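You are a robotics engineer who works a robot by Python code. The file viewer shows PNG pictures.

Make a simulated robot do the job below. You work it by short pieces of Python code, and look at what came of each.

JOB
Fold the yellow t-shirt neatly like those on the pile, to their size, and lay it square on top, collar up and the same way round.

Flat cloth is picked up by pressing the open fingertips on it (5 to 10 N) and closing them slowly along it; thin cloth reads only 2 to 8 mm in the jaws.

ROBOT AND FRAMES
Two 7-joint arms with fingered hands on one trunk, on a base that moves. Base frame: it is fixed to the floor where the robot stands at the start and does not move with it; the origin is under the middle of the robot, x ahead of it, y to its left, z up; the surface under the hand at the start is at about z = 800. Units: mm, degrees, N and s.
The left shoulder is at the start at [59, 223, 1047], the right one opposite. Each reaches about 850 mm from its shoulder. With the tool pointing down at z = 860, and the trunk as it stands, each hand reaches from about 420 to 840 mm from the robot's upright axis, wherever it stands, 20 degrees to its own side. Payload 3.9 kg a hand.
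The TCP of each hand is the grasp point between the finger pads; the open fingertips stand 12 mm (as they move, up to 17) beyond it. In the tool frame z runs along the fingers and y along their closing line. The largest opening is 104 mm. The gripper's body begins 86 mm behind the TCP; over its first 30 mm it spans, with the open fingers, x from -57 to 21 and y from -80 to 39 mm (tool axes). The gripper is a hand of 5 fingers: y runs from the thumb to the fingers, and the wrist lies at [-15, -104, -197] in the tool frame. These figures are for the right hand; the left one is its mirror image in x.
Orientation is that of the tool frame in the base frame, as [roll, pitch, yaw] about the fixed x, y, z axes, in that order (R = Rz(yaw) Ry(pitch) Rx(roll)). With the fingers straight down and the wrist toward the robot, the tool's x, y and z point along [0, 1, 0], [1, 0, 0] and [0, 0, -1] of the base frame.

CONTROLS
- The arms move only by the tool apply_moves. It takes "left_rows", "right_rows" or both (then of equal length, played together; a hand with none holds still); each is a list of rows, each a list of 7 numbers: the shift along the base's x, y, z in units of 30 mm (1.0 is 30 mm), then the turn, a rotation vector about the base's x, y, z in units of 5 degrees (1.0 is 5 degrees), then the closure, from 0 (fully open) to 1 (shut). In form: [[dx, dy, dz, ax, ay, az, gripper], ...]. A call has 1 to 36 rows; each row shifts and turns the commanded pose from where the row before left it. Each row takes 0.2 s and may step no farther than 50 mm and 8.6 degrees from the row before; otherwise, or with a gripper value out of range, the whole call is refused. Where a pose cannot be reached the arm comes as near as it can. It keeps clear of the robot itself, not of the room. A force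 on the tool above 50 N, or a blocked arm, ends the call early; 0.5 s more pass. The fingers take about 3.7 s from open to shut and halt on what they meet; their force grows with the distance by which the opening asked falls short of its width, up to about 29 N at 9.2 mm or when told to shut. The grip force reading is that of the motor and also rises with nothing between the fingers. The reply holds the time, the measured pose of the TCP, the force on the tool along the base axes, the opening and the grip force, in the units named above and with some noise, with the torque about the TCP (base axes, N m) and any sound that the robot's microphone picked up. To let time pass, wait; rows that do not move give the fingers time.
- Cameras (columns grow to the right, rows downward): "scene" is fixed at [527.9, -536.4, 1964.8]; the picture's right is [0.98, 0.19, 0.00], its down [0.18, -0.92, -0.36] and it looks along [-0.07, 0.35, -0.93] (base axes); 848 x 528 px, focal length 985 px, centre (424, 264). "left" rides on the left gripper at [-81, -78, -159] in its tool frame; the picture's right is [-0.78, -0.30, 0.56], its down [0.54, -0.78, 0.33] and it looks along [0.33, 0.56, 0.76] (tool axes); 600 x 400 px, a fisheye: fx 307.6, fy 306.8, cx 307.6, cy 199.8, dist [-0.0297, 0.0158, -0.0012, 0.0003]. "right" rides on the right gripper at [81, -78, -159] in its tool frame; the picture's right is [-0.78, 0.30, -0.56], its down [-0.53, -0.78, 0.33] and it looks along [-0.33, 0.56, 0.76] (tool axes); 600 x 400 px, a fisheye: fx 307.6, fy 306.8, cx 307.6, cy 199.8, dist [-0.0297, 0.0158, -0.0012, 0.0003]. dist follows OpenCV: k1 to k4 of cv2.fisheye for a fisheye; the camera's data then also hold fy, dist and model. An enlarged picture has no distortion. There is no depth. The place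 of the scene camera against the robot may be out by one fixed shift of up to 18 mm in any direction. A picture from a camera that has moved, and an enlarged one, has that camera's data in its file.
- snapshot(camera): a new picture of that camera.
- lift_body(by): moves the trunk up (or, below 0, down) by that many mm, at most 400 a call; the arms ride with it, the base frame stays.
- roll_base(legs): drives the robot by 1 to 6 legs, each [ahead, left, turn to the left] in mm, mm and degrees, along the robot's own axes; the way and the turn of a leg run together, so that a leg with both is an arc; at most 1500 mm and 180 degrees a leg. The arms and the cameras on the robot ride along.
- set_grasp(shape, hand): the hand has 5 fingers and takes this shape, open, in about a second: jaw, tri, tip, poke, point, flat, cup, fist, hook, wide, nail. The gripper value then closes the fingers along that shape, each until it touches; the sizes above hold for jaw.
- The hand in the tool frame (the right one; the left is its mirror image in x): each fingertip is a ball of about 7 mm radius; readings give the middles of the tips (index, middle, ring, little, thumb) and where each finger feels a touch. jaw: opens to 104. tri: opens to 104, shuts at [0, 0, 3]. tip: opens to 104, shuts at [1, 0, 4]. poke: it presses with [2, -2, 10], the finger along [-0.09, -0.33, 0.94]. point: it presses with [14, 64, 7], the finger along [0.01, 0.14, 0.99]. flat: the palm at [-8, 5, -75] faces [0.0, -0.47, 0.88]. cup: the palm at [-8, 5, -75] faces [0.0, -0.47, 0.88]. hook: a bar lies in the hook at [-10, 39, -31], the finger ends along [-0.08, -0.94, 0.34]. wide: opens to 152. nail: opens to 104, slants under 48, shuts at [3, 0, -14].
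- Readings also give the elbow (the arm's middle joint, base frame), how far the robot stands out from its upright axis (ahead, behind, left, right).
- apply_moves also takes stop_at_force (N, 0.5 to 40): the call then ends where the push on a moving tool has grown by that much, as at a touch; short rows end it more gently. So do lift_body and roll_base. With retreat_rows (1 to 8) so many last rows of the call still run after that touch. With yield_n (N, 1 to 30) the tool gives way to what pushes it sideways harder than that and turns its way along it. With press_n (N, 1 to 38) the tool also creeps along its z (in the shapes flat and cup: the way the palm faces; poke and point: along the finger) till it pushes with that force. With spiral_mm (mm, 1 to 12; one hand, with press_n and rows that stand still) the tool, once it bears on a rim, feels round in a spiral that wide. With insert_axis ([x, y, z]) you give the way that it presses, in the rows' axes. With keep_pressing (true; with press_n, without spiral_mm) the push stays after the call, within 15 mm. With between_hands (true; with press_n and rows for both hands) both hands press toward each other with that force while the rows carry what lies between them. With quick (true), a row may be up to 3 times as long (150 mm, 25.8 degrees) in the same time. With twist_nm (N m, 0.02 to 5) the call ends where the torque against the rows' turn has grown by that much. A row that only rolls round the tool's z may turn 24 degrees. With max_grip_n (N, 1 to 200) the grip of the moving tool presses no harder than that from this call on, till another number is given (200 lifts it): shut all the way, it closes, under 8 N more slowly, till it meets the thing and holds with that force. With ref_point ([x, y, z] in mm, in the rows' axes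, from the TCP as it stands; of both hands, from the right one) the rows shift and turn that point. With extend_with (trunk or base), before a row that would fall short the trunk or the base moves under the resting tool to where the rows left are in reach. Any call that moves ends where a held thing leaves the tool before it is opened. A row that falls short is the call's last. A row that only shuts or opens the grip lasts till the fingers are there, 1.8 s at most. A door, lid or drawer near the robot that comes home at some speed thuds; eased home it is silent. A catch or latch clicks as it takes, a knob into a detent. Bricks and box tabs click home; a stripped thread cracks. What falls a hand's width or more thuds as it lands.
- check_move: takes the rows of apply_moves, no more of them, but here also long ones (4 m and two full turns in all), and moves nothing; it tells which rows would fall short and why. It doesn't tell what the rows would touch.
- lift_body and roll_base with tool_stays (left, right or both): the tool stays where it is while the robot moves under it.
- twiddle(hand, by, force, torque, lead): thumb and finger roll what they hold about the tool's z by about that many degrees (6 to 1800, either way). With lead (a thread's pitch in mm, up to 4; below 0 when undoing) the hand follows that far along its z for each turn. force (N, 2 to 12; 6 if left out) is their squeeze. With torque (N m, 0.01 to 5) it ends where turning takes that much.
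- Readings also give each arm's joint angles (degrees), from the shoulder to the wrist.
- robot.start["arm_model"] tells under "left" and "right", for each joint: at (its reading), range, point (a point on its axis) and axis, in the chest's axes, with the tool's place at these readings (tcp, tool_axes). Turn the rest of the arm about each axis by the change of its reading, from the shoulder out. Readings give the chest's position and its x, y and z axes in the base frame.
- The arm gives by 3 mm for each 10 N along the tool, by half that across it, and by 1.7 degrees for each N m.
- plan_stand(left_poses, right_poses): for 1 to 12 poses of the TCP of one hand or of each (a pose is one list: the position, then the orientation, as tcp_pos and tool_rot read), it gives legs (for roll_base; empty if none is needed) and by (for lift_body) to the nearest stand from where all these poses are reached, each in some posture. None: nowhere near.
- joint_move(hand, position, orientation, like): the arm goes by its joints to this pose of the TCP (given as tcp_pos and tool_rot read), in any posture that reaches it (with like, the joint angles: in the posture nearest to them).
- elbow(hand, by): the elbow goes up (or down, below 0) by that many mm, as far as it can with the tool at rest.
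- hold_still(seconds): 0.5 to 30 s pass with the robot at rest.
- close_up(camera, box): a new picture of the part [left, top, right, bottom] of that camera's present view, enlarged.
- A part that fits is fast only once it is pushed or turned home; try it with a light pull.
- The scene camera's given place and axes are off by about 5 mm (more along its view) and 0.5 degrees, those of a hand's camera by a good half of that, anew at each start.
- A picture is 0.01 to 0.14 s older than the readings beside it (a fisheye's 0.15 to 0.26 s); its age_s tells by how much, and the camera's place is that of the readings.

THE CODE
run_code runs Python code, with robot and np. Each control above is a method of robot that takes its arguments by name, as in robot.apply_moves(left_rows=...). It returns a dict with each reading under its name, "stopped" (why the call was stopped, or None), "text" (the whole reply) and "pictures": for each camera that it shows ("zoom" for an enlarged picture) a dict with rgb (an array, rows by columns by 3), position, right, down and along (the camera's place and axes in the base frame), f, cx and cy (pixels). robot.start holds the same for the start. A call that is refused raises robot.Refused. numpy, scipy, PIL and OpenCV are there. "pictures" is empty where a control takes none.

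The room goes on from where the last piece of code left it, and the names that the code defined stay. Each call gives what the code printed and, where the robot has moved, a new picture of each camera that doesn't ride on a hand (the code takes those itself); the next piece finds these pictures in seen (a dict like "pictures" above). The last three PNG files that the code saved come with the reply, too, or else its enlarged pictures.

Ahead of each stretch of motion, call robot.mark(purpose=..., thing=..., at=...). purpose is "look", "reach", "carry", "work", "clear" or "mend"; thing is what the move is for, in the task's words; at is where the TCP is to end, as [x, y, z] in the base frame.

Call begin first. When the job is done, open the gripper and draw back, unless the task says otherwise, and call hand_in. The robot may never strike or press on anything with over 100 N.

Request:
begin()

```text
The code runs in /workdir/runs/start0.
time: 0.0
left_tcp_pos: [502.3, -39.5, 1105.0]
left_tool_rot: [-179.9, 0.0, 90.0]
left_contact_force: [0.0, 0.0, 0.0]
left_torque: [0.0, 0.0, 0.0]
left_width: 103.6
left_gripper_force: 0.1
left_shape: jaw
left_fingertips: [[-6.5, 57.7, 2.8], [10.6, 59.0, 3.2], [28.3, 60.7, 0.3], [42.6, 57.0, -18.7], [0.0, -59.6, 2.1]]
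left_joint angles: [130.6, 10.3, -81.6, 85.6, 83.3, -96.7, 74.5]
left_elbow: [337.0, 262.0, 1217.0]
right_tcp_pos: [369.9, -438.8, 1015.3]
right_tool_rot: [180.0, -0.1, 90.0]
right_contact_force: [0.0, 0.0, 0.0]
right_torque: [0.0, 0.0, 0.0]
right_width: 103.6
right_gripper_force: 0.0
right_shape: jaw
right_fingertips: [[5.2, 58.1, 4.0], [-11.3, 58.6, 3.8], [-27.6, 58.5, -0.1], [-42.6, 57.5, -19.3], [-0.1, -58.4, 2.0]]
right_joint angles: [51.4, 119.5, -24.8, 120.1, 108.7, -60.0, 17.3]
right_elbow: [-30.0, -512.0, 1175.0]
trunk travel left (down, up): [-172.0, 219.0]
robot x, y, heading: [0.2, 2.6, 0.2]
stands out: [580.0, 420.0, 320.0, 590.0]
chest position: [20.4, -2.1, 1053.6]
chest axes: [[0.9851, 0.0004, -0.1718], [0.0, 1.0, 0.002], [0.1718, -0.002, 0.9851]]
at 0 s; pictures: scene
```

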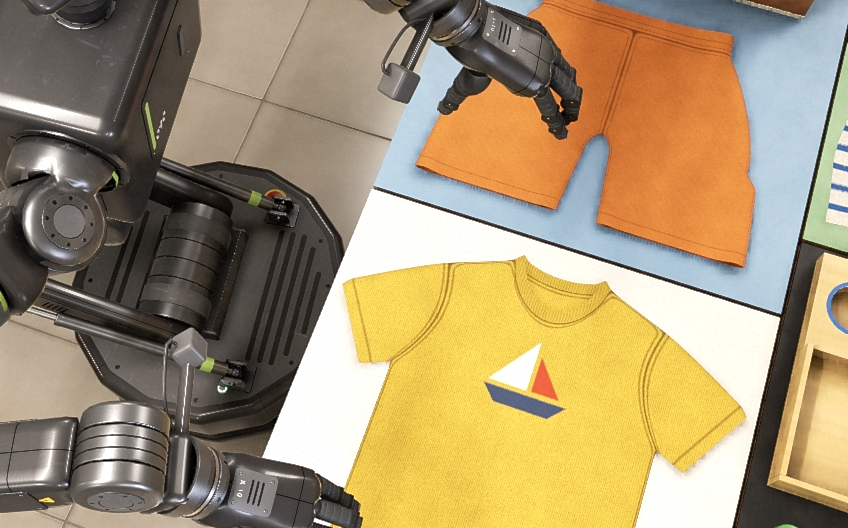

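```python
from PIL import Image
import json
def save(p,name,scale=1):
    im=Image.fromarray(p['rgb'])
    if scale!=1: im=im.resize((int(im.width*scale),int(im.height*scale)),Image.LANCZOS)
    im.save(name)
P={}
for c in ['scene','left','right']:
    r=robot.snapshot(camera=c)
    P[c]=r['pictures'][c]
    print(c,{k:v for k,v in P[c].items() if k!='rgb'})
    save(P[c],c+'0.png',2)
print(robot.start.keys())
print(robot.start['arm_model'])
```

```text
scene {'position': array([ 527.9, -536.4, 1964.8]), 'right': array([0.9822, 0.188 , 0.    ]), 'down': array([ 0.1757, -0.9179, -0.3558]), 'along': array([-0.0669,  0.3495, -0.9346]), 'f': 985.3, 'cx': 424.0, 'cy': 264.0, 'age_s': 0.017}
left {'position': array([ 424.4, -120. , 1265. ]), 'right': array([-0.2963, -0.7755, -0.5575]), 'down': array([-0.7767,  0.5353, -0.3319]), 'along': array([ 0.5558,  0.3347, -0.7609]), 'f': 307.6, 'cx': 307.6, 'cy': 199.8, 'fy': 306.8, 'dist': array([-0.0297,  0.0158, -0.0012,  0.0003]), 'model': 'fisheye', 'age_s': 0.201}
right {'position': array([ 292.3, -357.8, 1174.8]), 'right': array([ 0.2951, -0.7774,  0.5555]), 'down': array([-0.777 , -0.5337, -0.3339]), 'along': array([ 0.556 , -0.3332, -0.7615]), 'f': 307.6, 'cx': 307.6, 'cy': 199.8, 'fy': 306.8, 'dist': array([-0.0297,  0.0158, -0.0012,  0.0003]), 'model': 'fisheye', 'age_s': 0.248}
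dict_keys(['stopped', 'text', 'time', 'left_tcp_pos', 'left_tool_rot', 'left_contact_force', 'left_torque', 'left_width', 'left_gripper_force', 'left_shape', 'left_fingertips', 'left_joint angles', 'left_elbow', 'right_tcp_pos', 'right_tool_rot', 'right_contact_force', 'right_torque', 'right_width', 'right_gripper_force', 'right_shape', 'right_fingertips', 'right_joint angles', 'right_elbow', 'trunk travel left (down, up)', 'robot x, y, heading', 'stands out', 'chest position', 'chest axes', 'pictures', 'arm_model'])
{'left': {'at': [130.65, 10.32, -81.59, 85.61, 83.35, -96.7, 74.48], 'range': [[-66.0, 170.0], [-23.0, 147.0], [-147.0, 147.0], [2.0, 144.0], [-164.0, 164.0], [-115.0, 115.0], [-172.0, 172.0]], 'point': [[39.1, 155.7, 0.2], [39.1, 225.2, 0.1], [112.5, 242.9, 63.1], [284.3, 264.7, 214.7], [308.4, 177.3, 253.9], [328.0, -19.3, 310.8], [368.2, -19.5, 273.2]], 'axis': [[-0.0003, -1.0, 0.002], [-0.652, 0.0017, 0.7582], [-0.746, -0.1802, -0.6411], [0.6648, -0.1456, -0.7327], [-0.0957, 0.9561, -0.2768], [-0.6588, -0.2693, -0.7025], [-0.7299, 0.0029, 0.6835]], 'slides': [False, False, False, False, False, False, False], 'tcp': [464.8, -35.0, 134.5], 'tool_axes': [[0.0008, 1.0, -0.0033], [0.9852, -0.0003, 0.1716], [0.1716, -0.0034, -0.9852]]}, 'right': {'at': [51.39, 119.53, -24.84, 120.13, 108.66, -60.04, 17.35], 'range': [[-66.0, 170.0], [-23.0, 147.0], [-147.0, 147.0], [2.0, 144.0], [-164.0, 164.0], [-115.0, 115.0], [-172.0, 172.0]], 'point': [[39.0, -151.4, 0.8], [39.0, -220.9, 1.0], [1.1, -306.4, 31.3], [-70.3, -509.8, 111.8], [21.5, -502.0, 147.4], [212.8, -449.0, 201.2], [252.9, -449.1, 163.6]], 'axis': [[-0.0003, -1.0, 0.002], [-0.6234, -0.0014, -0.7819], [-0.3857, -0.8693, 0.309], [-0.3554, 0.4491, 0.8198], [0.93, 0.2578, 0.2619], [0.2025, -0.9542, 0.2203],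 [0.7302, -0.0028, -0.6832]], 'slides': [False, False, False, False, False, False, False], 'tcp': [349.6, -434.6, 24.8], 'tool_axes': [[0.0013, 1.0, -0.0026], [0.9851, -0.0008, 0.172], [0.172, -0.0028, -0.9851]]}}
at 0 s; pictures: scene0.png, left0.png, right0.png
```

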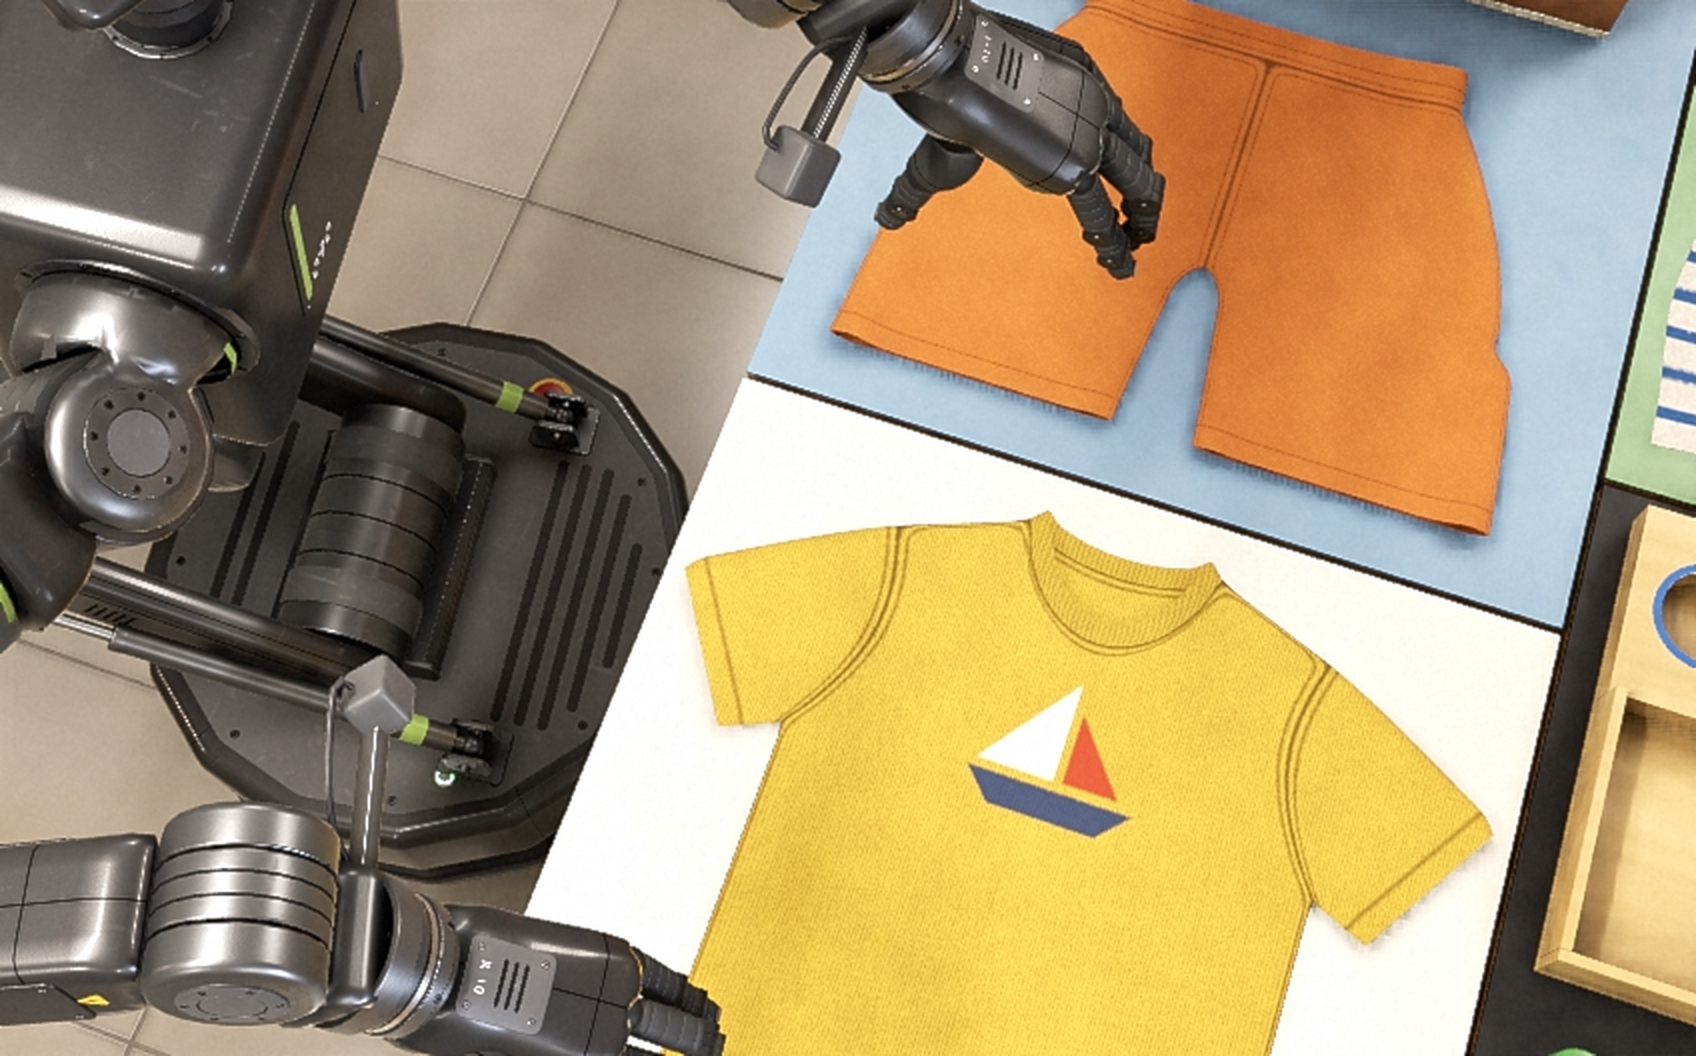

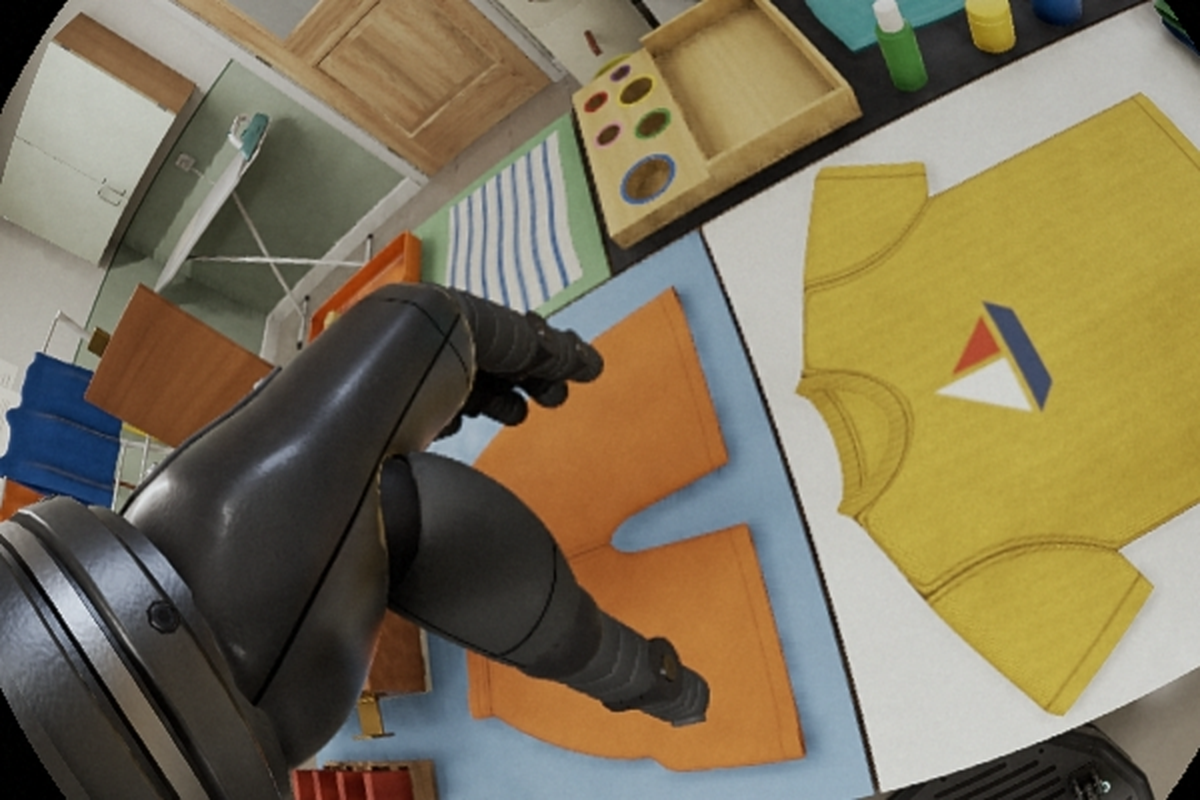

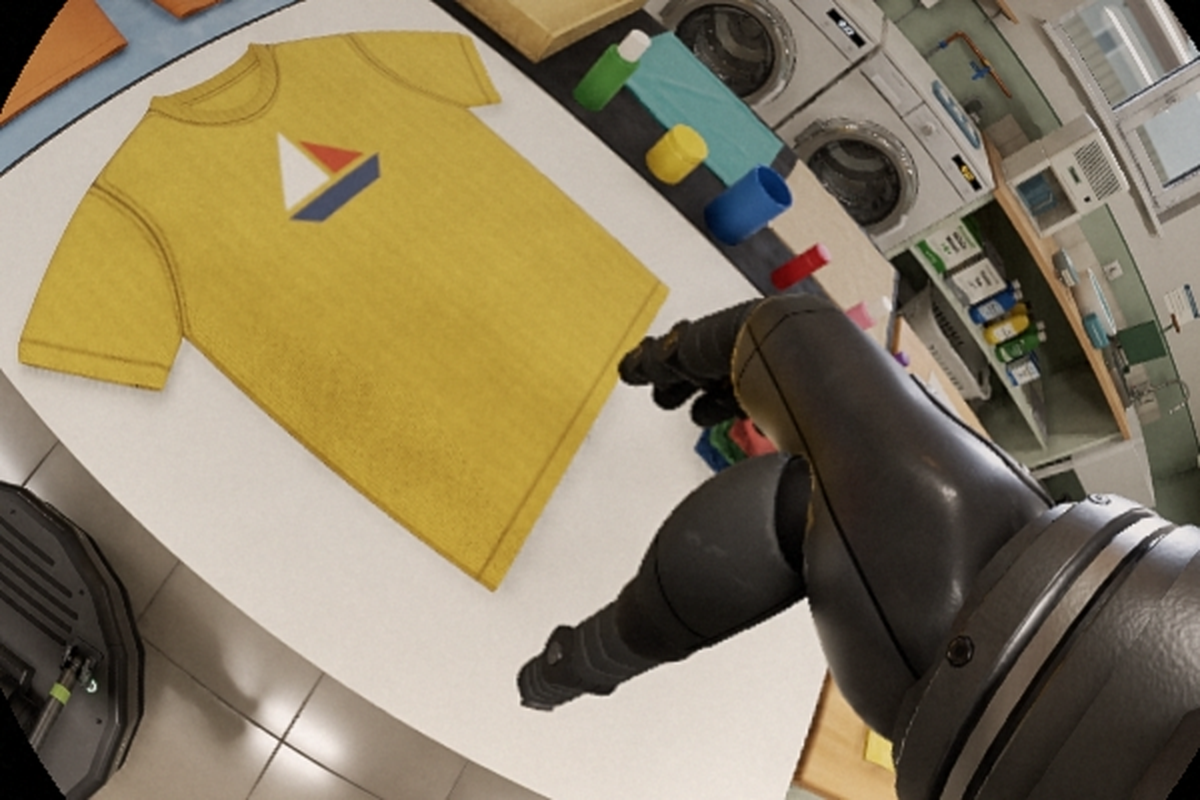

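```python
import cv2
from scipy.spatial.transform import Rotation as Rot
def proj(p,X):
    X=np.asarray(X,float); d=X-p['position']
    x=d@p['right']; y=d@p['down']; z=d@p['along']
    if p.get('model')=='fisheye':
        r=np.hypot(x,y); th=np.arctan2(r,z); k=p['dist']
        td=th*(1+k[0]*th**2+k[1]*th**4+k[2]*th**6+k[3]*th**8)
        s=td/np.maximum(r,1e-9)
        return np.stack([p['f']*x*s+p['cx'],p['fy']*y*s+p['cy']],-1)
    z=np.where(z>1e-6,z,1e-6)
    return np.stack([p['f']*x/z+p['cx'],p.get('fy',p['f'])*y/z+p['cy']],-1)
def ray(p,u,v):
    a=(u-p['cx'])/p['f']; b=(v-p['cy'])/p.get('fy',p['f'])
    if p.get('model')=='fisheye':
        td=np.hypot(a,b); k=p['dist']; th=td
        for i in range(20): th=td/(1+k[0]*th**2+k[1]*th**4+k[2]*th**6+k[3]*th**8)
        s=np.sin(th)/max(td,1e-9); d=a*s*p['right']+b*s*p['down']+np.cos(th)*p['along']
    else: d=a*p['right']+b*p['down']+p['along']
    return d/np.linalg.norm(d)
def bp(p,u,v,z=800):
    d=ray(p,u,v); t=(z-p['position'][2])/d[2]; return p['position']+t*d
def tri(obs):
    A=np.zeros((3,3));b=np.zeros(3)
    for p,u,v in obs:
        d=ray(p,u,v);M=np.eye(3)-np.outer(d,d);A+=M;b+=M@p['position']
    X=np.linalg.solve(A,b)
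    return X,[round(float(np.linalg.norm(np.cross(X-p['position'],ray(p,u,v)))),1) for p,u,v in obs]
def ortho(p,xr=(250,1000),yr=(-1100,0),z=800,s=1.2,grid=50,name=None):
    # picture: up = +x, right = -y
    xs=np.arange(xr[1],xr[0],-1/s); ys=np.arange(yr[1],yr[0],-1/s)
    Y,X=np.meshgrid(ys,xs); W=np.stack([X,Y,np.full_like(X,z)],-1)
    uv=proj(p,W).astype(np.float32)
    im=cv2.remap(p['rgb'],uv[...,0],uv[...,1],cv2.INTER_CUBIC,borderValue=(0,0,0))
    im=np.ascontiguousarray(im)
    if grid:
        ov=im.copy()
        for x in range(int(np.ceil(xr[0]/grid))*grid,xr[1],grid):
            r=int(round((xr[1]-x)*s)); cv2.line(ov,(0,r),(im.shape[1],r),(0,200,255),1)
        for y in range(int(np.ceil(yr[0]/grid))*grid,yr[1],grid):
            c=int(round((yr[1]-y)*s)); cv2.line(ov,(c,0),(c,im.shape[0]),(0,200,255),1)
        im=cv2.addWeighted(im,0.65,ov,0.35,0)
        for x in range(int(np.ceil(xr[0]/grid))*grid,xr[1],grid):
            r=int(round((xr[1]-x)*s)); cv2.putText(im,str(x),(2,r-2),cv2.FONT_HERSHEY_SIMPLEX,0.42,(255,0,0),1)
        for y in range(int(np.ceil(yr[0]/grid))*grid,yr[1],grid):
            c=int(round((yr[1]-y)*s)); cv2.putText(im,str(y),(c+2,12),cv2.FONT_HERSHEY_SIMPLEX,0.42,(255,0,0),1)
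    if name: Image.fromarray(im).save(name)
    return im
for c in P: ortho(P[c],name='o_'+c+'.png')
pts={'nearsleeve_top':((686,566),(1060,714),(20,360)),'nearsleeve_bot':((720,725),(1153,587),(162,390)),'neararmpit':((781,722),(1120,549),(185,337)),
'farsleeve_top':((1492,832),(818,167),(470,34)),'farsleeve_bot':((1366,945),(925,163),(499,101)),'boat_top':((1082,686),(937,394),(278,132)),'collar_near':((1048,511),(840,513),(152,98)),'collar_far':((1214,563),(797,390),(250,45))}
for k,v in pts.items():
    obs=[(P[c],a/2,b/2) for c,(a,b) in zip(['scene','left','right'],v)]
    print(k,tri(obs),[bp(*o).round() for o in obs])
```

```text
nearsleeve_top (array([ 339.43696072, -141.92636462,  794.53004736]), [9.1, 8.4, 0.7]) [array([ 349., -145.,  800.]), array([ 332., -141.,  800.]), array([ 338., -145.,  800.])]
nearsleeve_bot (array([ 382.17578143, -240.88975318,  797.67189224]), [9.6, 8.6, 1.2]) [array([ 392., -242.,  800.]), array([ 374., -241.,  800.]), array([ 381., -241.,  800.])]
neararmpit (array([ 419.5048538 , -231.86529995,  796.02115102]), [8.3, 7.8, 1.2]) [array([ 428., -233.,  800.]), array([ 412., -232.,  800.]), array([ 418., -232.,  800.])]
farsleeve_top (array([ 860.403234  , -216.39155342,  796.656214  ]), [2.0, 2.0, 2.5]) [array([ 859., -219.,  800.]), array([ 860., -216.,  800.]), array([ 853., -216.,  800.])]
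farsleeve_bot (array([ 789.51775245, -298.47702572,  797.21315891]), [2.8, 3.9, 5.2]) [array([ 791., -300.,  800.]), array([ 787., -301.,  800.]), array([ 784., -294.,  800.])]
boat_top (array([ 601.11718897, -171.7699157 ,  791.02098081]), [4.7, 5.2, 3.3]) [array([ 605., -176.,  800.]), array([ 593., -172.,  800.]), array([ 595., -173.,  800.])]
collar_near (array([562.48913211, -56.09338485, 784.51874027]), [5.9, 5.5, 3.8]) [array([567., -66., 800.]), array([553., -58., 800.]), array([554., -63., 800.])]
collar_far (array([674.15038045, -72.15225809, 784.40011024]), [3.5, 2.0, 4.1]) [array([675., -81., 800.]), array([664., -75., 800.]), array([659., -79., 800.])]
at 0 s; pictures: o_scene.png, o_left.png, o_right.png
```

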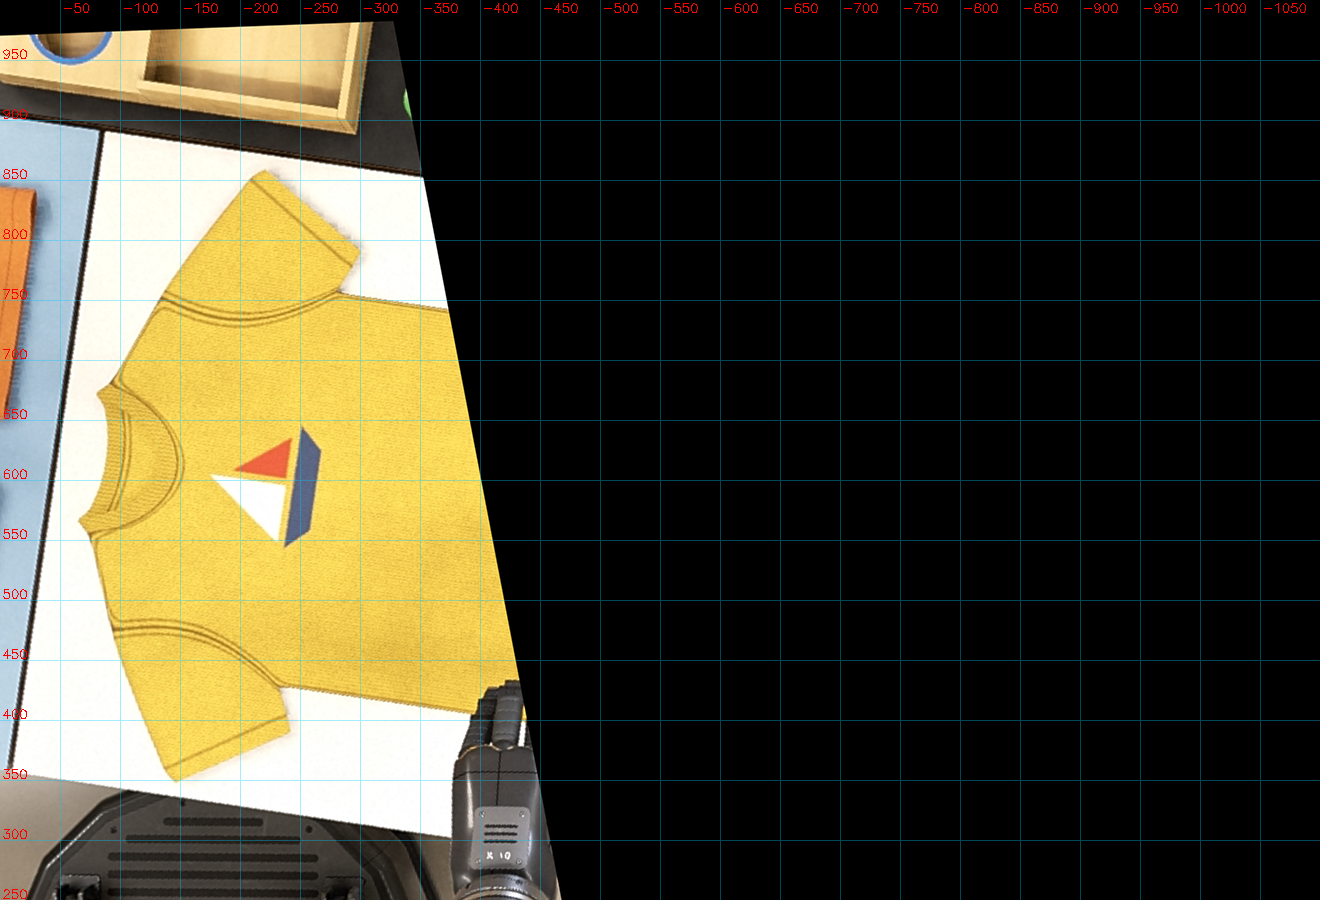

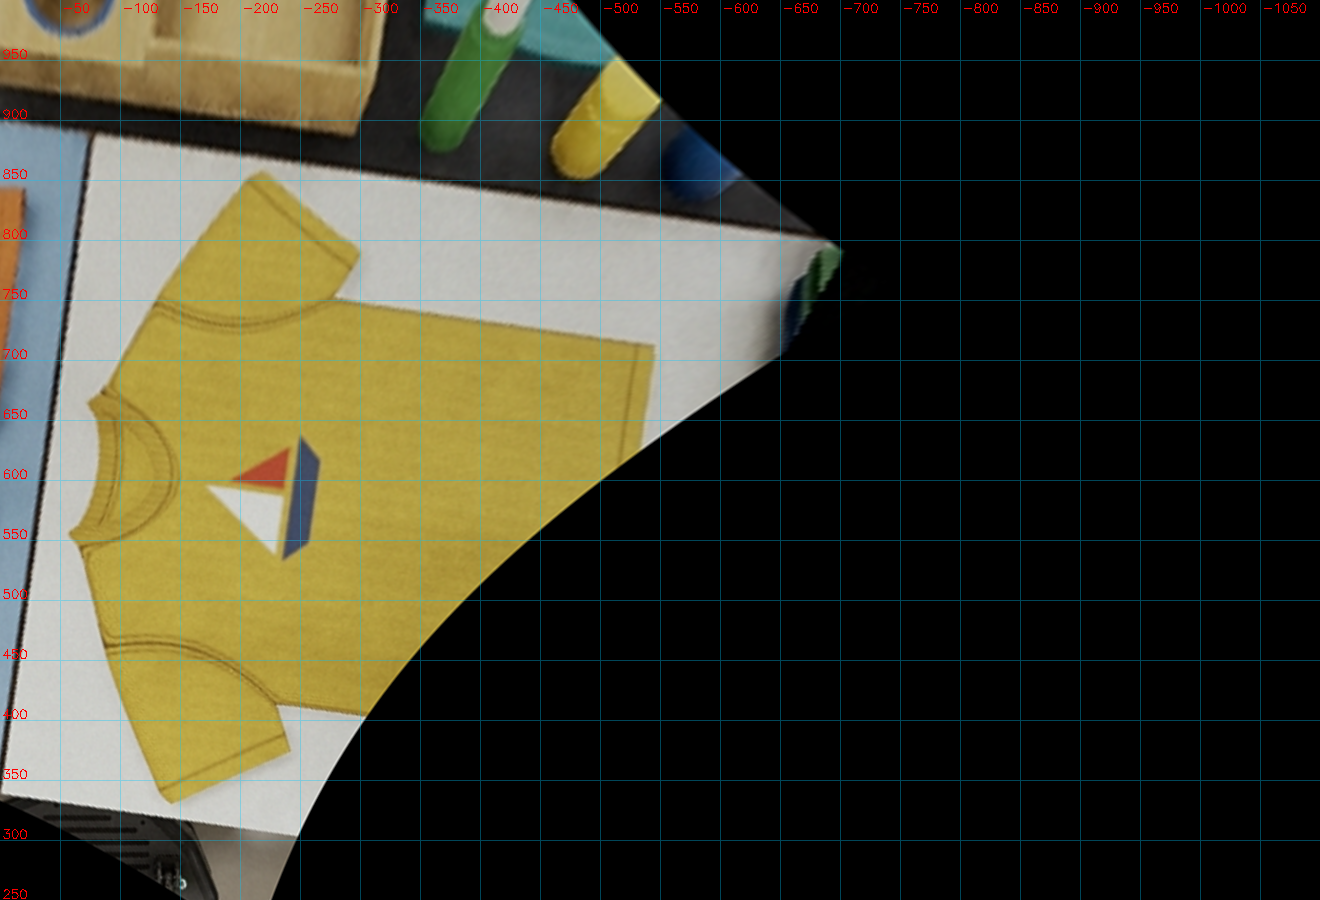

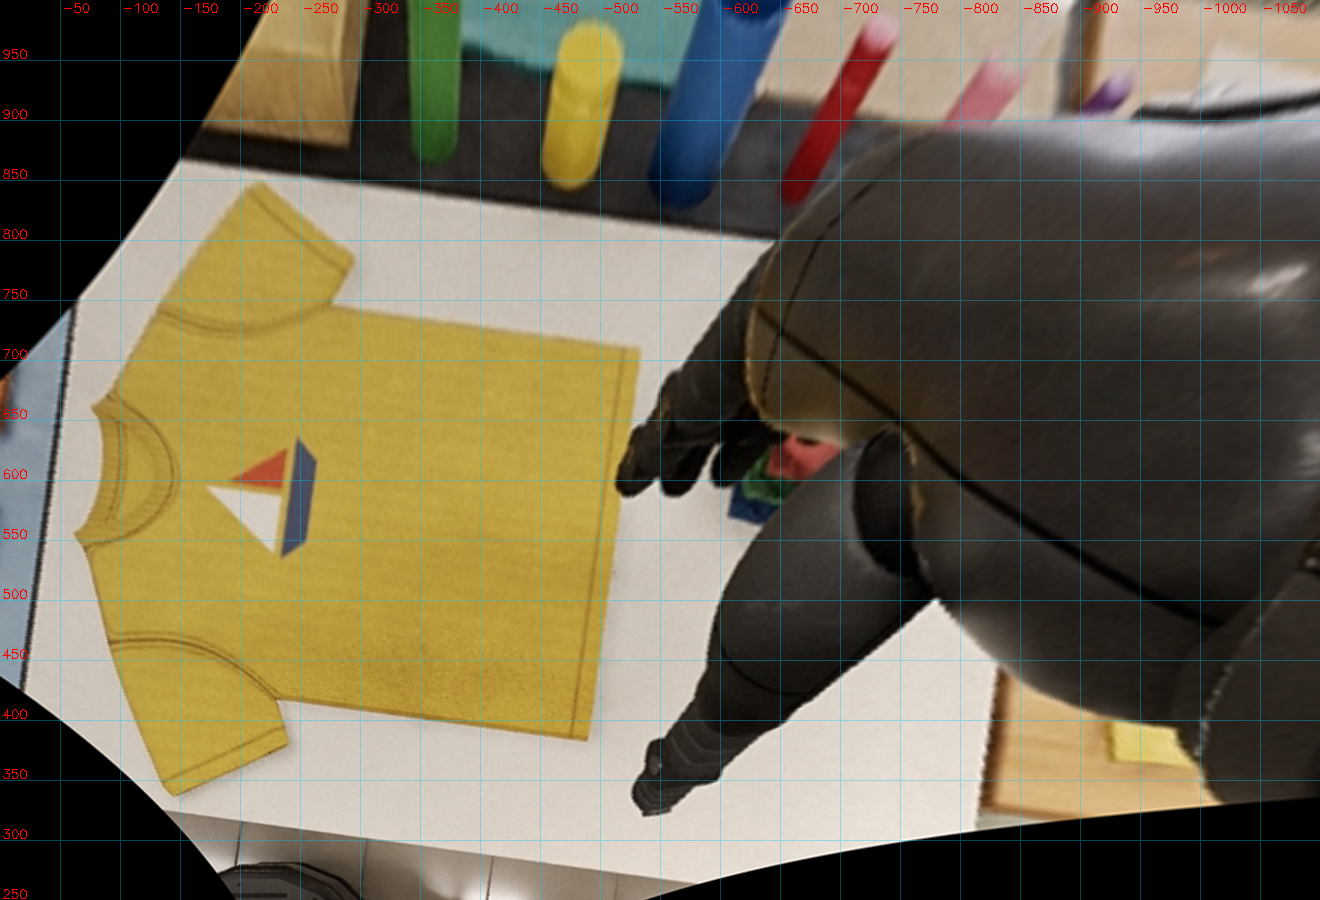

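```python
r=robot.close_up(camera='right',box=[320,185,420,255]); save(r['pictures']['zoom'],'z1.png')
r=robot.close_up(camera='left',box=[500,0,600,66]); save(r['pictures']['zoom'],'z2.png')
r=robot.close_up(camera='scene',box=[470,230,660,350]); save(r['pictures']['zoom'],'z3.png')
for uv in [(686,510),(660,450),(550,340),(560,830),(440,870),(150,680)]:
    for z in (100,200,300): 
        X=bp(P['scene'],uv[0]/2,uv[1]/2,z); print(uv,z,X.round(),np.hypot(*X[:2]).round(),end=' | ')
    print()
```

```text
(686, 510) 100 [229. 149. 100.] 273.0 | (686, 510) 200 [245. 112. 200.] 270.0 | (686, 510) 300 [261.  76. 300.] 272.0 | 
(660, 450) 100 [188. 209. 100.] 281.0 | (660, 450) 200 [207. 169. 200.] 267.0 | (660, 450) 300 [225. 129. 300.] 259.0 | 
(550, 340) 100 [ 47. 310. 100.] 313.0 | (550, 340) 200 [ 73. 264. 200.] 274.0 | (550, 340) 300 [ 99. 219. 300.] 240.0 | 
(560, 830) 100 [ 182. -194.  100.] 266.0 | (560, 830) 200 [ 200. -213.  200.] 292.0 | (560, 830) 300 [ 219. -231.  300.] 318.0 | 
(440, 870) 100 [  79. -253.  100.] 265.0 | (440, 870) 200 [ 103. -268.  200.] 288.0 | (440, 870) 300 [ 127. -284.  300.] 311.0 | 
(150, 680) 100 [-250. -125.  100.] 280.0 | (150, 680) 200 [-208. -147.  200.] 255.0 | (150, 680) 300 [-166. -169.  300.] 237.0 |
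at 0 s; pictures: z1.png, z2.png, z3.png
```

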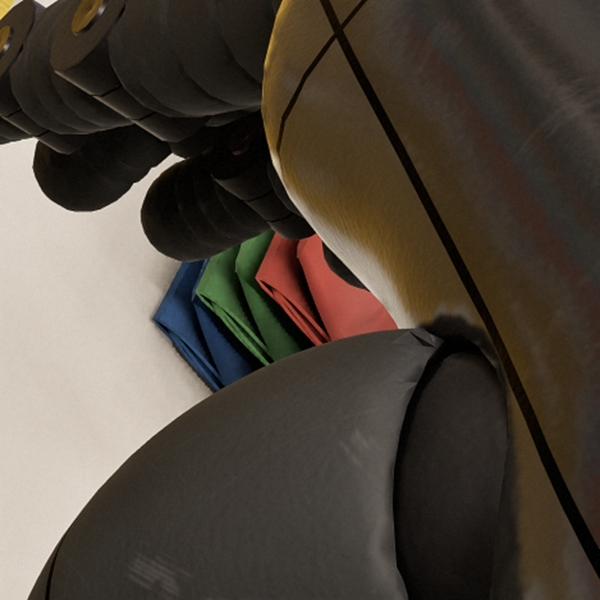

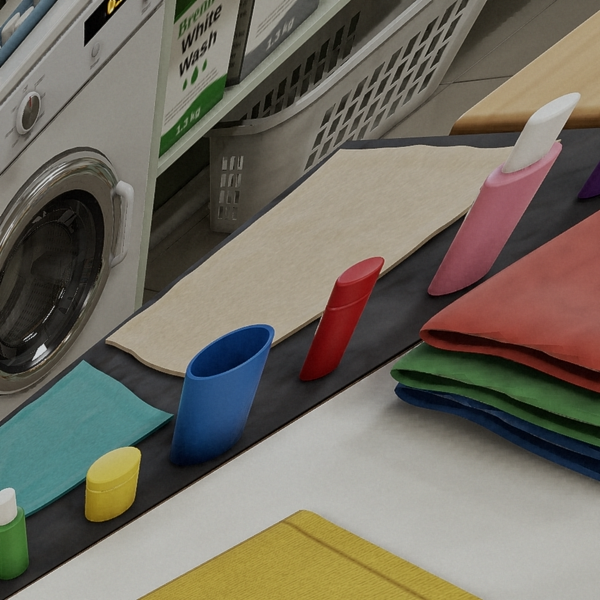

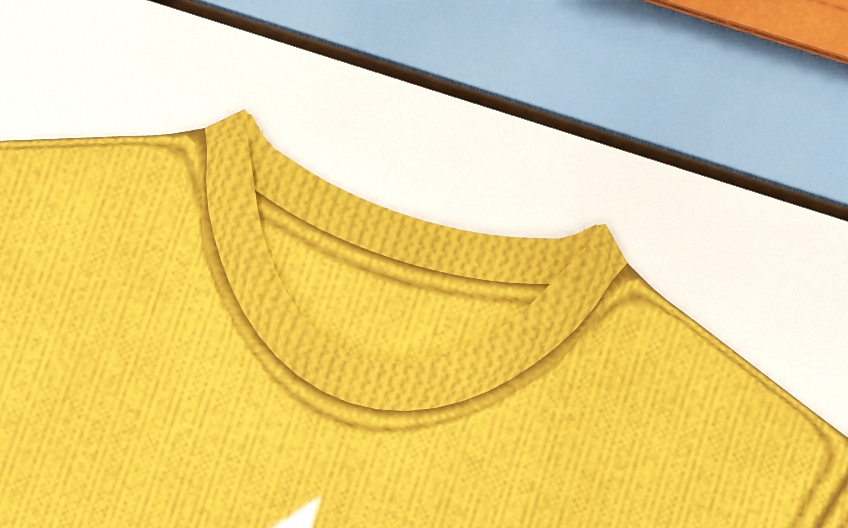

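```python
from scipy.optimize import least_squares
AM=robot.start['arm_model']
def fk(hand,q,chest_p,chest_R,full=False):
    m=AM[hand]; T_R=np.eye(3); T_p=np.zeros(3); pts=[]
    for i in range(7):
        a=np.array(m['axis'][i]); p=np.array(m['point'][i])
        pts.append(T_R@p+T_p)
        R=Rot.from_rotvec(a/np.linalg.norm(a)*np.radians(q[i]-m['at'][i])).as_matrix()
        T_p=T_R@(p-R@p)+T_p; T_R=T_R@R
    tcp=T_R@np.array(m['tcp'])+T_p; Rt=T_R@np.array(m['tool_axes']).T
    if full: return chest_R@tcp+chest_p, chest_R@Rt, [chest_R@x+chest_p for x in pts]
    return chest_R@tcp+chest_p, chest_R@Rt
S=robot.start
cp=np.array(S['chest position']); cR=np.array(S['chest axes']).T
for h in ('left','right'):
    a,b,c=fk(h,S[h+'_joint angles'],cp,cR,True); print(a.round(),Rot.from_matrix(b).as_euler('xyz',degrees=True).round(1),np.round(c))
def RPY(r): return Rot.from_euler('xyz',r,degrees=True).as_matrix()
def ik(hand,pos,R,q0,cp=cp,cR=cR):
    lo,hi=np.array(AM[hand]['range']).T
    def f(q):
        p,Rt=fk(hand,q,cp,cR)
        return np.r_[p-pos,200*Rot.from_matrix(Rt@R.T).as_rotvec(),0.01*(q-q0)]
    s=least_squares(f,np.clip(q0,lo+3,hi-3),bounds=(lo+2,hi-2),max_nfev=60)
    return s.x,np.linalg.norm(s.fun[:6])
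for x in (300,350,400,450,700,750,800,850,900,950):
    print(x, robot.plan_stand(left_poses=[[x,130,803,180,0,90]],right_poses=[[x,-200,803,180,0,90]])['text'][:200].replace('\n',' '))
```

```text
[ 502.  -37. 1106.] [-1.8e+02  1.0e-01  9.0e+01] [[  59.  154. 1047.]
 [  59.  223. 1047.]
 [ 142.  241. 1097.]
 [ 338.  262. 1217.]
 [ 368.  175. 1251.]
 [ 397.  -22. 1303.]
 [ 430.  -22. 1259.]]
[ 369. -436. 1017.] [179.9   0.   90. ] [[  59. -153. 1047.]
 [  59. -223. 1047.]
 [  27. -309. 1084.]
 [ -30. -512. 1175.]
 [  67. -504. 1194.]
 [ 265. -451. 1215.]
 [ 298. -451. 1171.]]
300 legs: [] by: 200.0
350 legs: [] by: 100.0
400 legs: [] by: 0.0
450 legs: [] by: 0.0
700 legs: [] by: -100.0
750 legs: [[75.0, 0.0, 0.0]] by: -100.0
800 legs: [[75.0, 0.0, 0.0]] by: -100.0
850 legs: [[150.0, 225.0, 0.0], [0.0, 0.0, -15.0]] by: -100.0
900 legs: None by: None
950 legs: None by: None
at 0 s; pictures: scene
```

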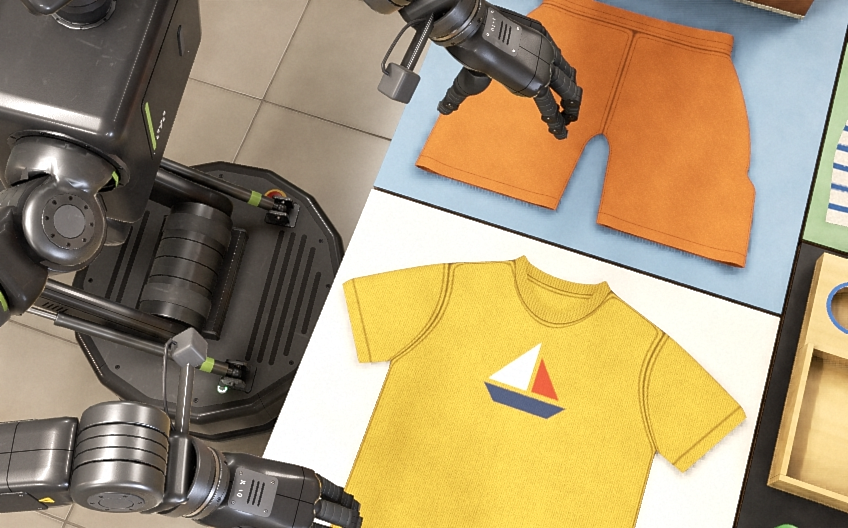

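```python
q0={'left':np.array(S['left_joint angles']),'right':np.array(S['right_joint angles'])}
for yaw in (90,45,135,180,0):
  out=[]
  for x in (300,350,400,450,600,700,750,800,850,900):
    best=min((ik('right',np.array([x,-200,803.]),RPY([180,0,yaw]),q) for q in (q0['right'],np.array([60,40,-40,80,80,-60,0.]),np.array([40,20,0,60,0,0,0.]))),key=lambda t:t[1])
    out.append((x,round(best[1])))
  print(yaw,out)
def row_to(cur_p,cur_R,p,R,g=0):
    return list((np.array(p)-cur_p)/30)+list(Rot.from_matrix(R@cur_R.T).as_rotvec(degrees=True)/5)+[g]
for x in (350,400,450,700,750,800,850):
    rr=[row_to(np.array(S['right_tcp_pos']),RPY(S['right_tool_rot']),[550,-200,900],RPY([180,0,90])),row_to(np.array([550,-200,900]),RPY([180,0,90]),[x,-200,803],RPY([180,0,90]))]
    print(x,robot.check_move(right_rows=rr)['text'])
```

```text
90 [(300, 73), (350, 38), (400, 2), (450, 0), (600, 0), (700, 0), (750, 0), (800, 5), (850, 43), (900, 81)]
45 [(300, 41), (350, 11), (400, 0), (450, 0), (600, 0), (700, 0), (750, 0), (800, 23), (850, 59), (900, 97)]
135 [(300, 34), (350, 2), (400, 0), (450, 0), (600, 0), (700, 0), (750, 1), (800, 35), (850, 71), (900, 108)]
180 [(300, 0), (350, 0), (400, 0), (450, 0), (600, 0), (700, 21), (750, 54), (800, 88), (850, 122), (900, 157)]
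0 [(300, 51), (350, 34), (400, 12), (450, 0), (600, 0), (700, 6), (750, 39), (800, 72), (850, 107), (900, 142)]
350 right hand would fall short: row 2 (row 2: joint 4 at its end (1 is at the shoulder); short by 52.0 mm and 0.0 degrees; the last pose is in reach with the trunk moved by 100.0 mm; with extend_with the robot looks for a place from which the rows are in reach)
right fingertips at the last pose, as now bent (base frame): [[407.0, -193.0, 801.0], [408.0, -210.0, 800.0], [408.0, -227.0, 804.0], [406.0, -242.0, 823.0], [290.0, -199.0, 802.0]]
400 every row is in reach
right fingertips at the last pose, as now bent (base frame): [[457.0, -193.0, 801.0], [458.0, -210.0, 800.0], [458.0, -227.0, 804.0], [456.0, -242.0, 823.0], [340.0, -199.0, 802.0]]
450 every row is in reach
right fingertips at the last pose, as now bent (base frame): [[507.0, -193.0, 801.0], [508.0, -210.0, 800.0], [508.0, -227.0, 804.0], [506.0, -242.0, 823.0], [390.0, -199.0, 802.0]]
700 every row is in reach
right fingertips at the last pose, as now bent (base frame): [[757.0, -193.0, 801.0], [758.0, -210.0, 800.0], [758.0, -227.0, 804.0], [756.0, -242.0, 823.0], [640.0, -199.0, 802.0]]
750 every row is in reach
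right fingertips at the last pose, as now bent (base frame): [[807.0, -193.0, 801.0], [808.0, -210.0, 800.0], [808.0, -227.0, 804.0], [806.0, -242.0, 823.0], [690.0, -199.0, 802.0]]
800 right hand would fall short: row 2 (row 2: the arm is stretched; short by 7.0 mm and 0.0 degrees; the last pose is in reach with the trunk moved by -150.0 mm; with extend_with the robot looks for a place from which the rows are in reach)
right fingertips at the last pose, as now bent (base frame): [[857.0, -193.0, 801.0], [858.0, -210.0, 800.0], [858.0, -227.0, 804.0], [856.0, -242.0, 823.0], [740.0, -199.0, 802.0]]
850 right hand would fall short: row 2 (row 2: the arm is stretched; short by 58.0 mm and 0.0 degrees; the last pose is in reach with the trunk moved by -150.0 mm; with extend_with the robot looks for a place from which the rows are in reach)
right fingertips at the last pose, as now bent (base frame): [[907.0, -193.0, 801.0], [908.0, -210.0, 800.0], [908.0, -227.0, 804.0], [906.0, -242.0, 823.0], [790.0, -199.0, 802.0]]
at 0 s; pictures: scene
```

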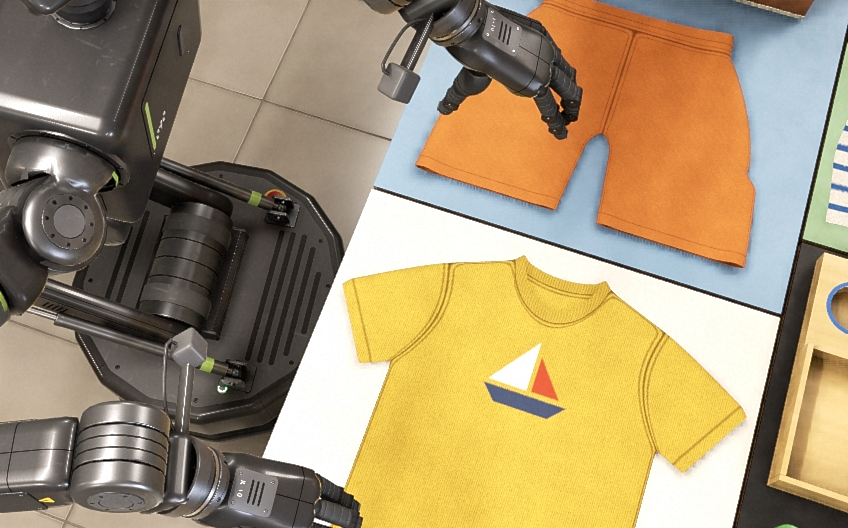

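```python
robot.mark(purpose="reach",thing="yellow t-shirt",at=[278,-712,1015])
r=robot.roll_base(legs=[[-16,-230,-8.2]]); print(r['text'])
last=r
def snaps(tag,cams=('left','right'),sc=2):
    out={}
    for c in cams:
        out[c]=robot.snapshot(camera=c)['pictures'][c]; save(out[c],f'{c}_{tag}.png',sc)
    return out
P1=snaps('1')
```

```text
time: 2.5
left_tcp_pos: [459.8, -341.6, 1105.2]
left_tool_rot: [-179.9, -0.1, 81.9]
left_contact_force: [0.0, 0.2, 0.1]
left_torque: [-0.03, 0.0, -0.01]
left_width: 103.6
left_gripper_force: 0.1
left_shape: jaw
left_fingertips: [[-6.5, 57.7, 2.8], [10.6, 59.0, 3.2], [28.3, 60.7, 0.3], [42.6, 57.0, -18.7], [0.0, -59.6, 2.1]]
left_joint angles: [130.7, 10.3, -81.6, 85.5, 83.4, -96.7, 74.4]
left_elbow: [339.0, -20.0, 1217.0]
right_tcp_pos: [272.3, -718.1, 1015.6]
right_tool_rot: [-179.9, -0.1, 81.9]
right_contact_force: [-0.1, 0.7, 0.1]
right_torque: [-0.1, -0.01, -0.05]
right_width: 103.6
right_gripper_force: 0.1
right_shape: jaw
right_fingertips: [[5.2, 58.1, 4.0], [-11.3, 58.6, 3.8], [-27.6, 58.5, -0.1], [-42.6, 57.5, -19.3], [-0.1, -58.4, 2.0]]
right_joint angles: [51.3, 119.5, -24.7, 120.1, 108.7, -60.1, 17.4]
right_elbow: [-133.0, -735.0, 1175.0]
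trunk travel left (down, up): [-172.0, 219.0]
robot x, y, heading: [-31.2, -234.9, -8.1]
stands out: [580.0, 420.0, 320.0, 590.0]
chest position: [-12.2, -236.9, 1053.6]
chest axes: [[0.9753, -0.1389, -0.1718], [0.1413, 0.99, 0.0019], [0.1698, -0.0261, 0.9851]]
at 3 s; pictures: scene, left_1.png, right_1.png
```

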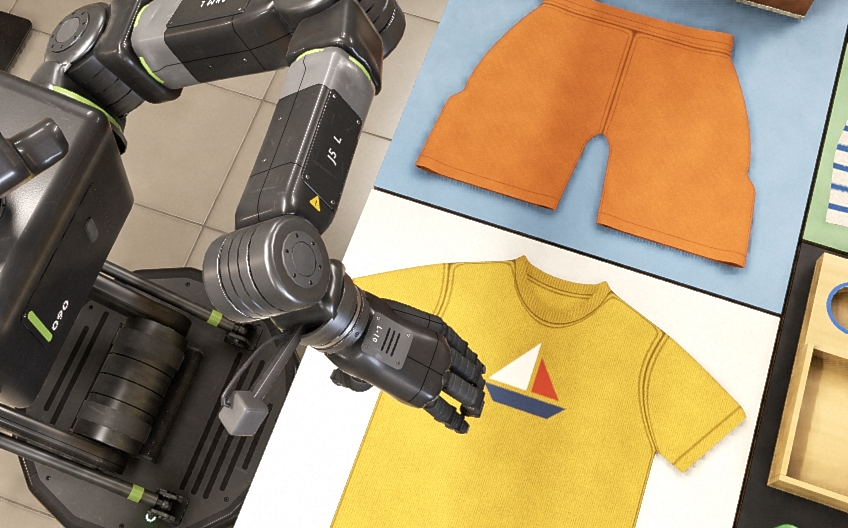

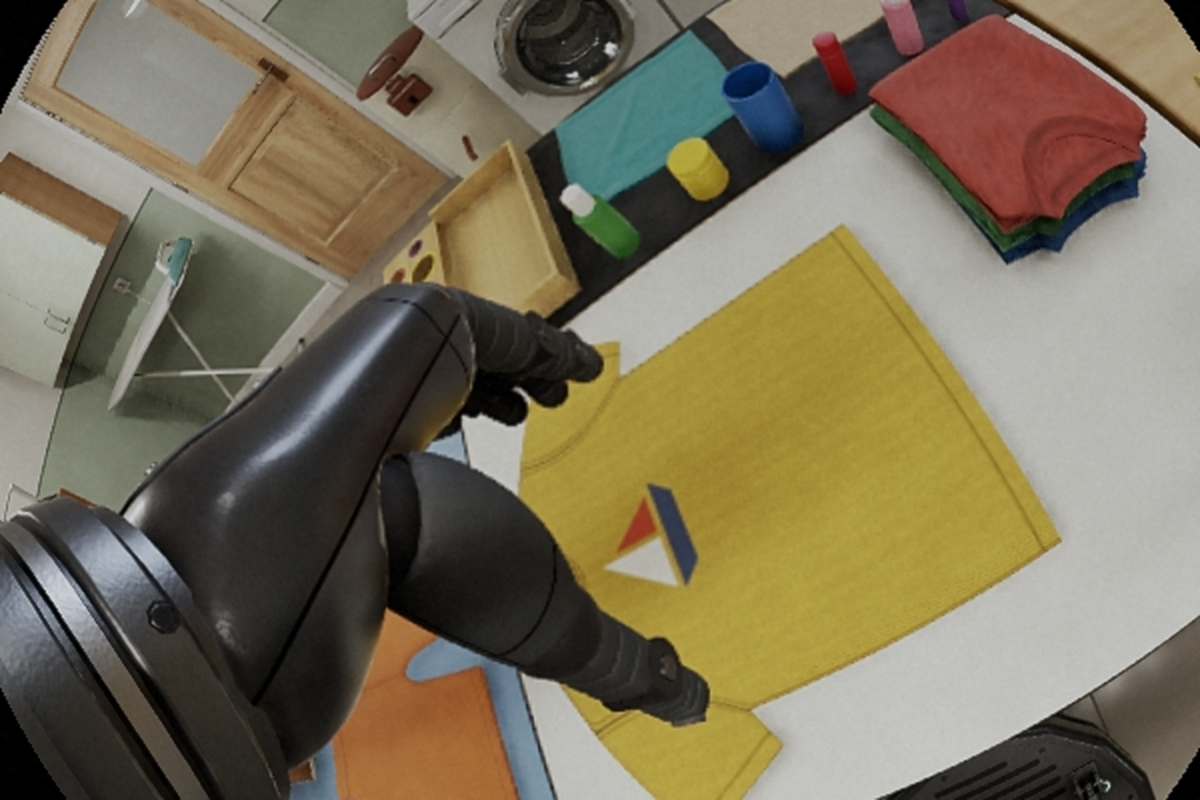

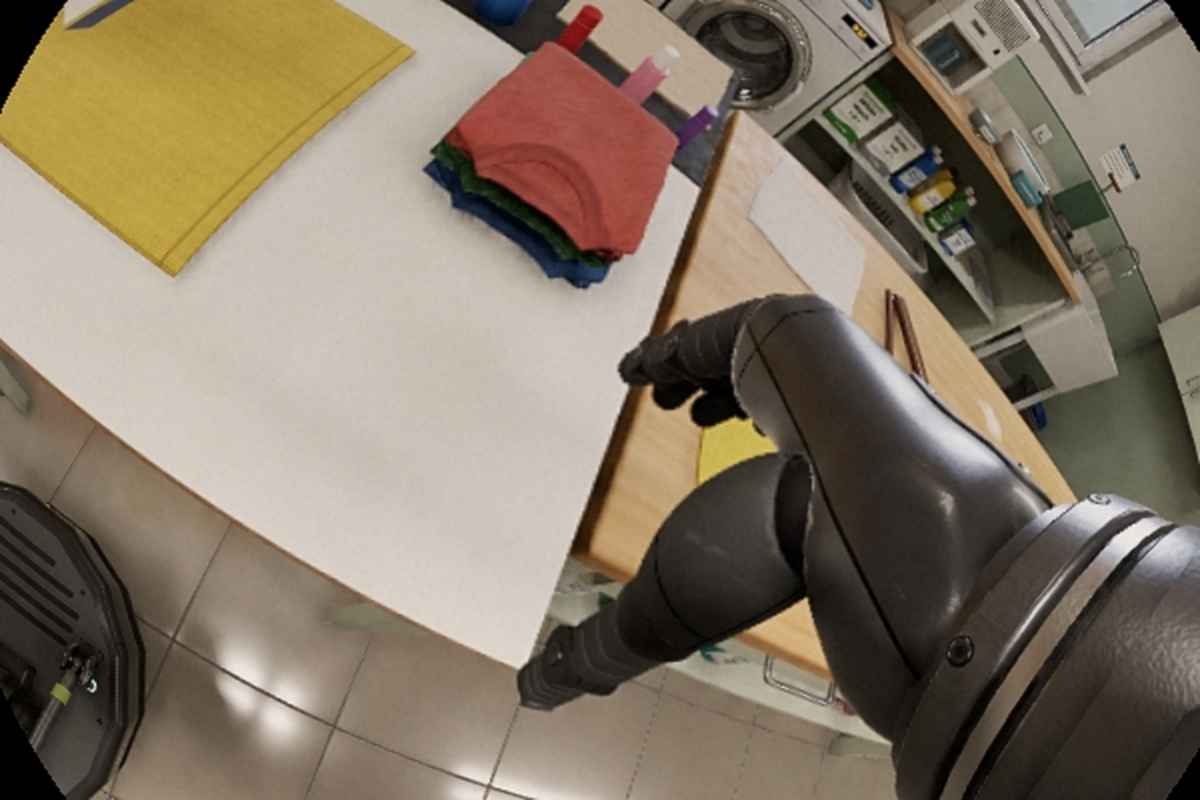

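```python
Z={}
Z['pl']=robot.close_up(camera='left',box=[425,0,585,140])['pictures']['zoom']; save(Z['pl'],'z1.png',2)
Z['pr']=robot.close_up(camera='right',box=[200,10,355,155])['pictures']['zoom']; save(Z['pr'],'z2.png',2)
for k in Z: print({a:b for a,b in Z[k].items() if a!='rgb'},Z[k]['rgb'].shape)
```

```text
{'position': array([ 371.4, -410.4, 1265.1]), 'right': array([-0.4029, -0.7255, -0.558 ]), 'down': array([-0.6936,  0.6398, -0.3309]), 'along': array([ 0.597 ,  0.2537, -0.761 ]), 'f': 310.0, 'cx': -65.0, 'cy': 664.6, 'age_s': 0.191} (600, 600, 3)
{'position': array([ 207.1, -627.2, 1175.2]), 'right': array([ 0.1835, -0.8116,  0.5546]), 'down': array([-0.8448, -0.4186, -0.3331]), 'along': array([ 0.5025, -0.4075, -0.7626]), 'f': 978.1, 'cx': 421.8, 'cy': 744.4, 'age_s': 0.238} (600, 600, 3)
at 3 s; pictures: z1.png, z2.png
```

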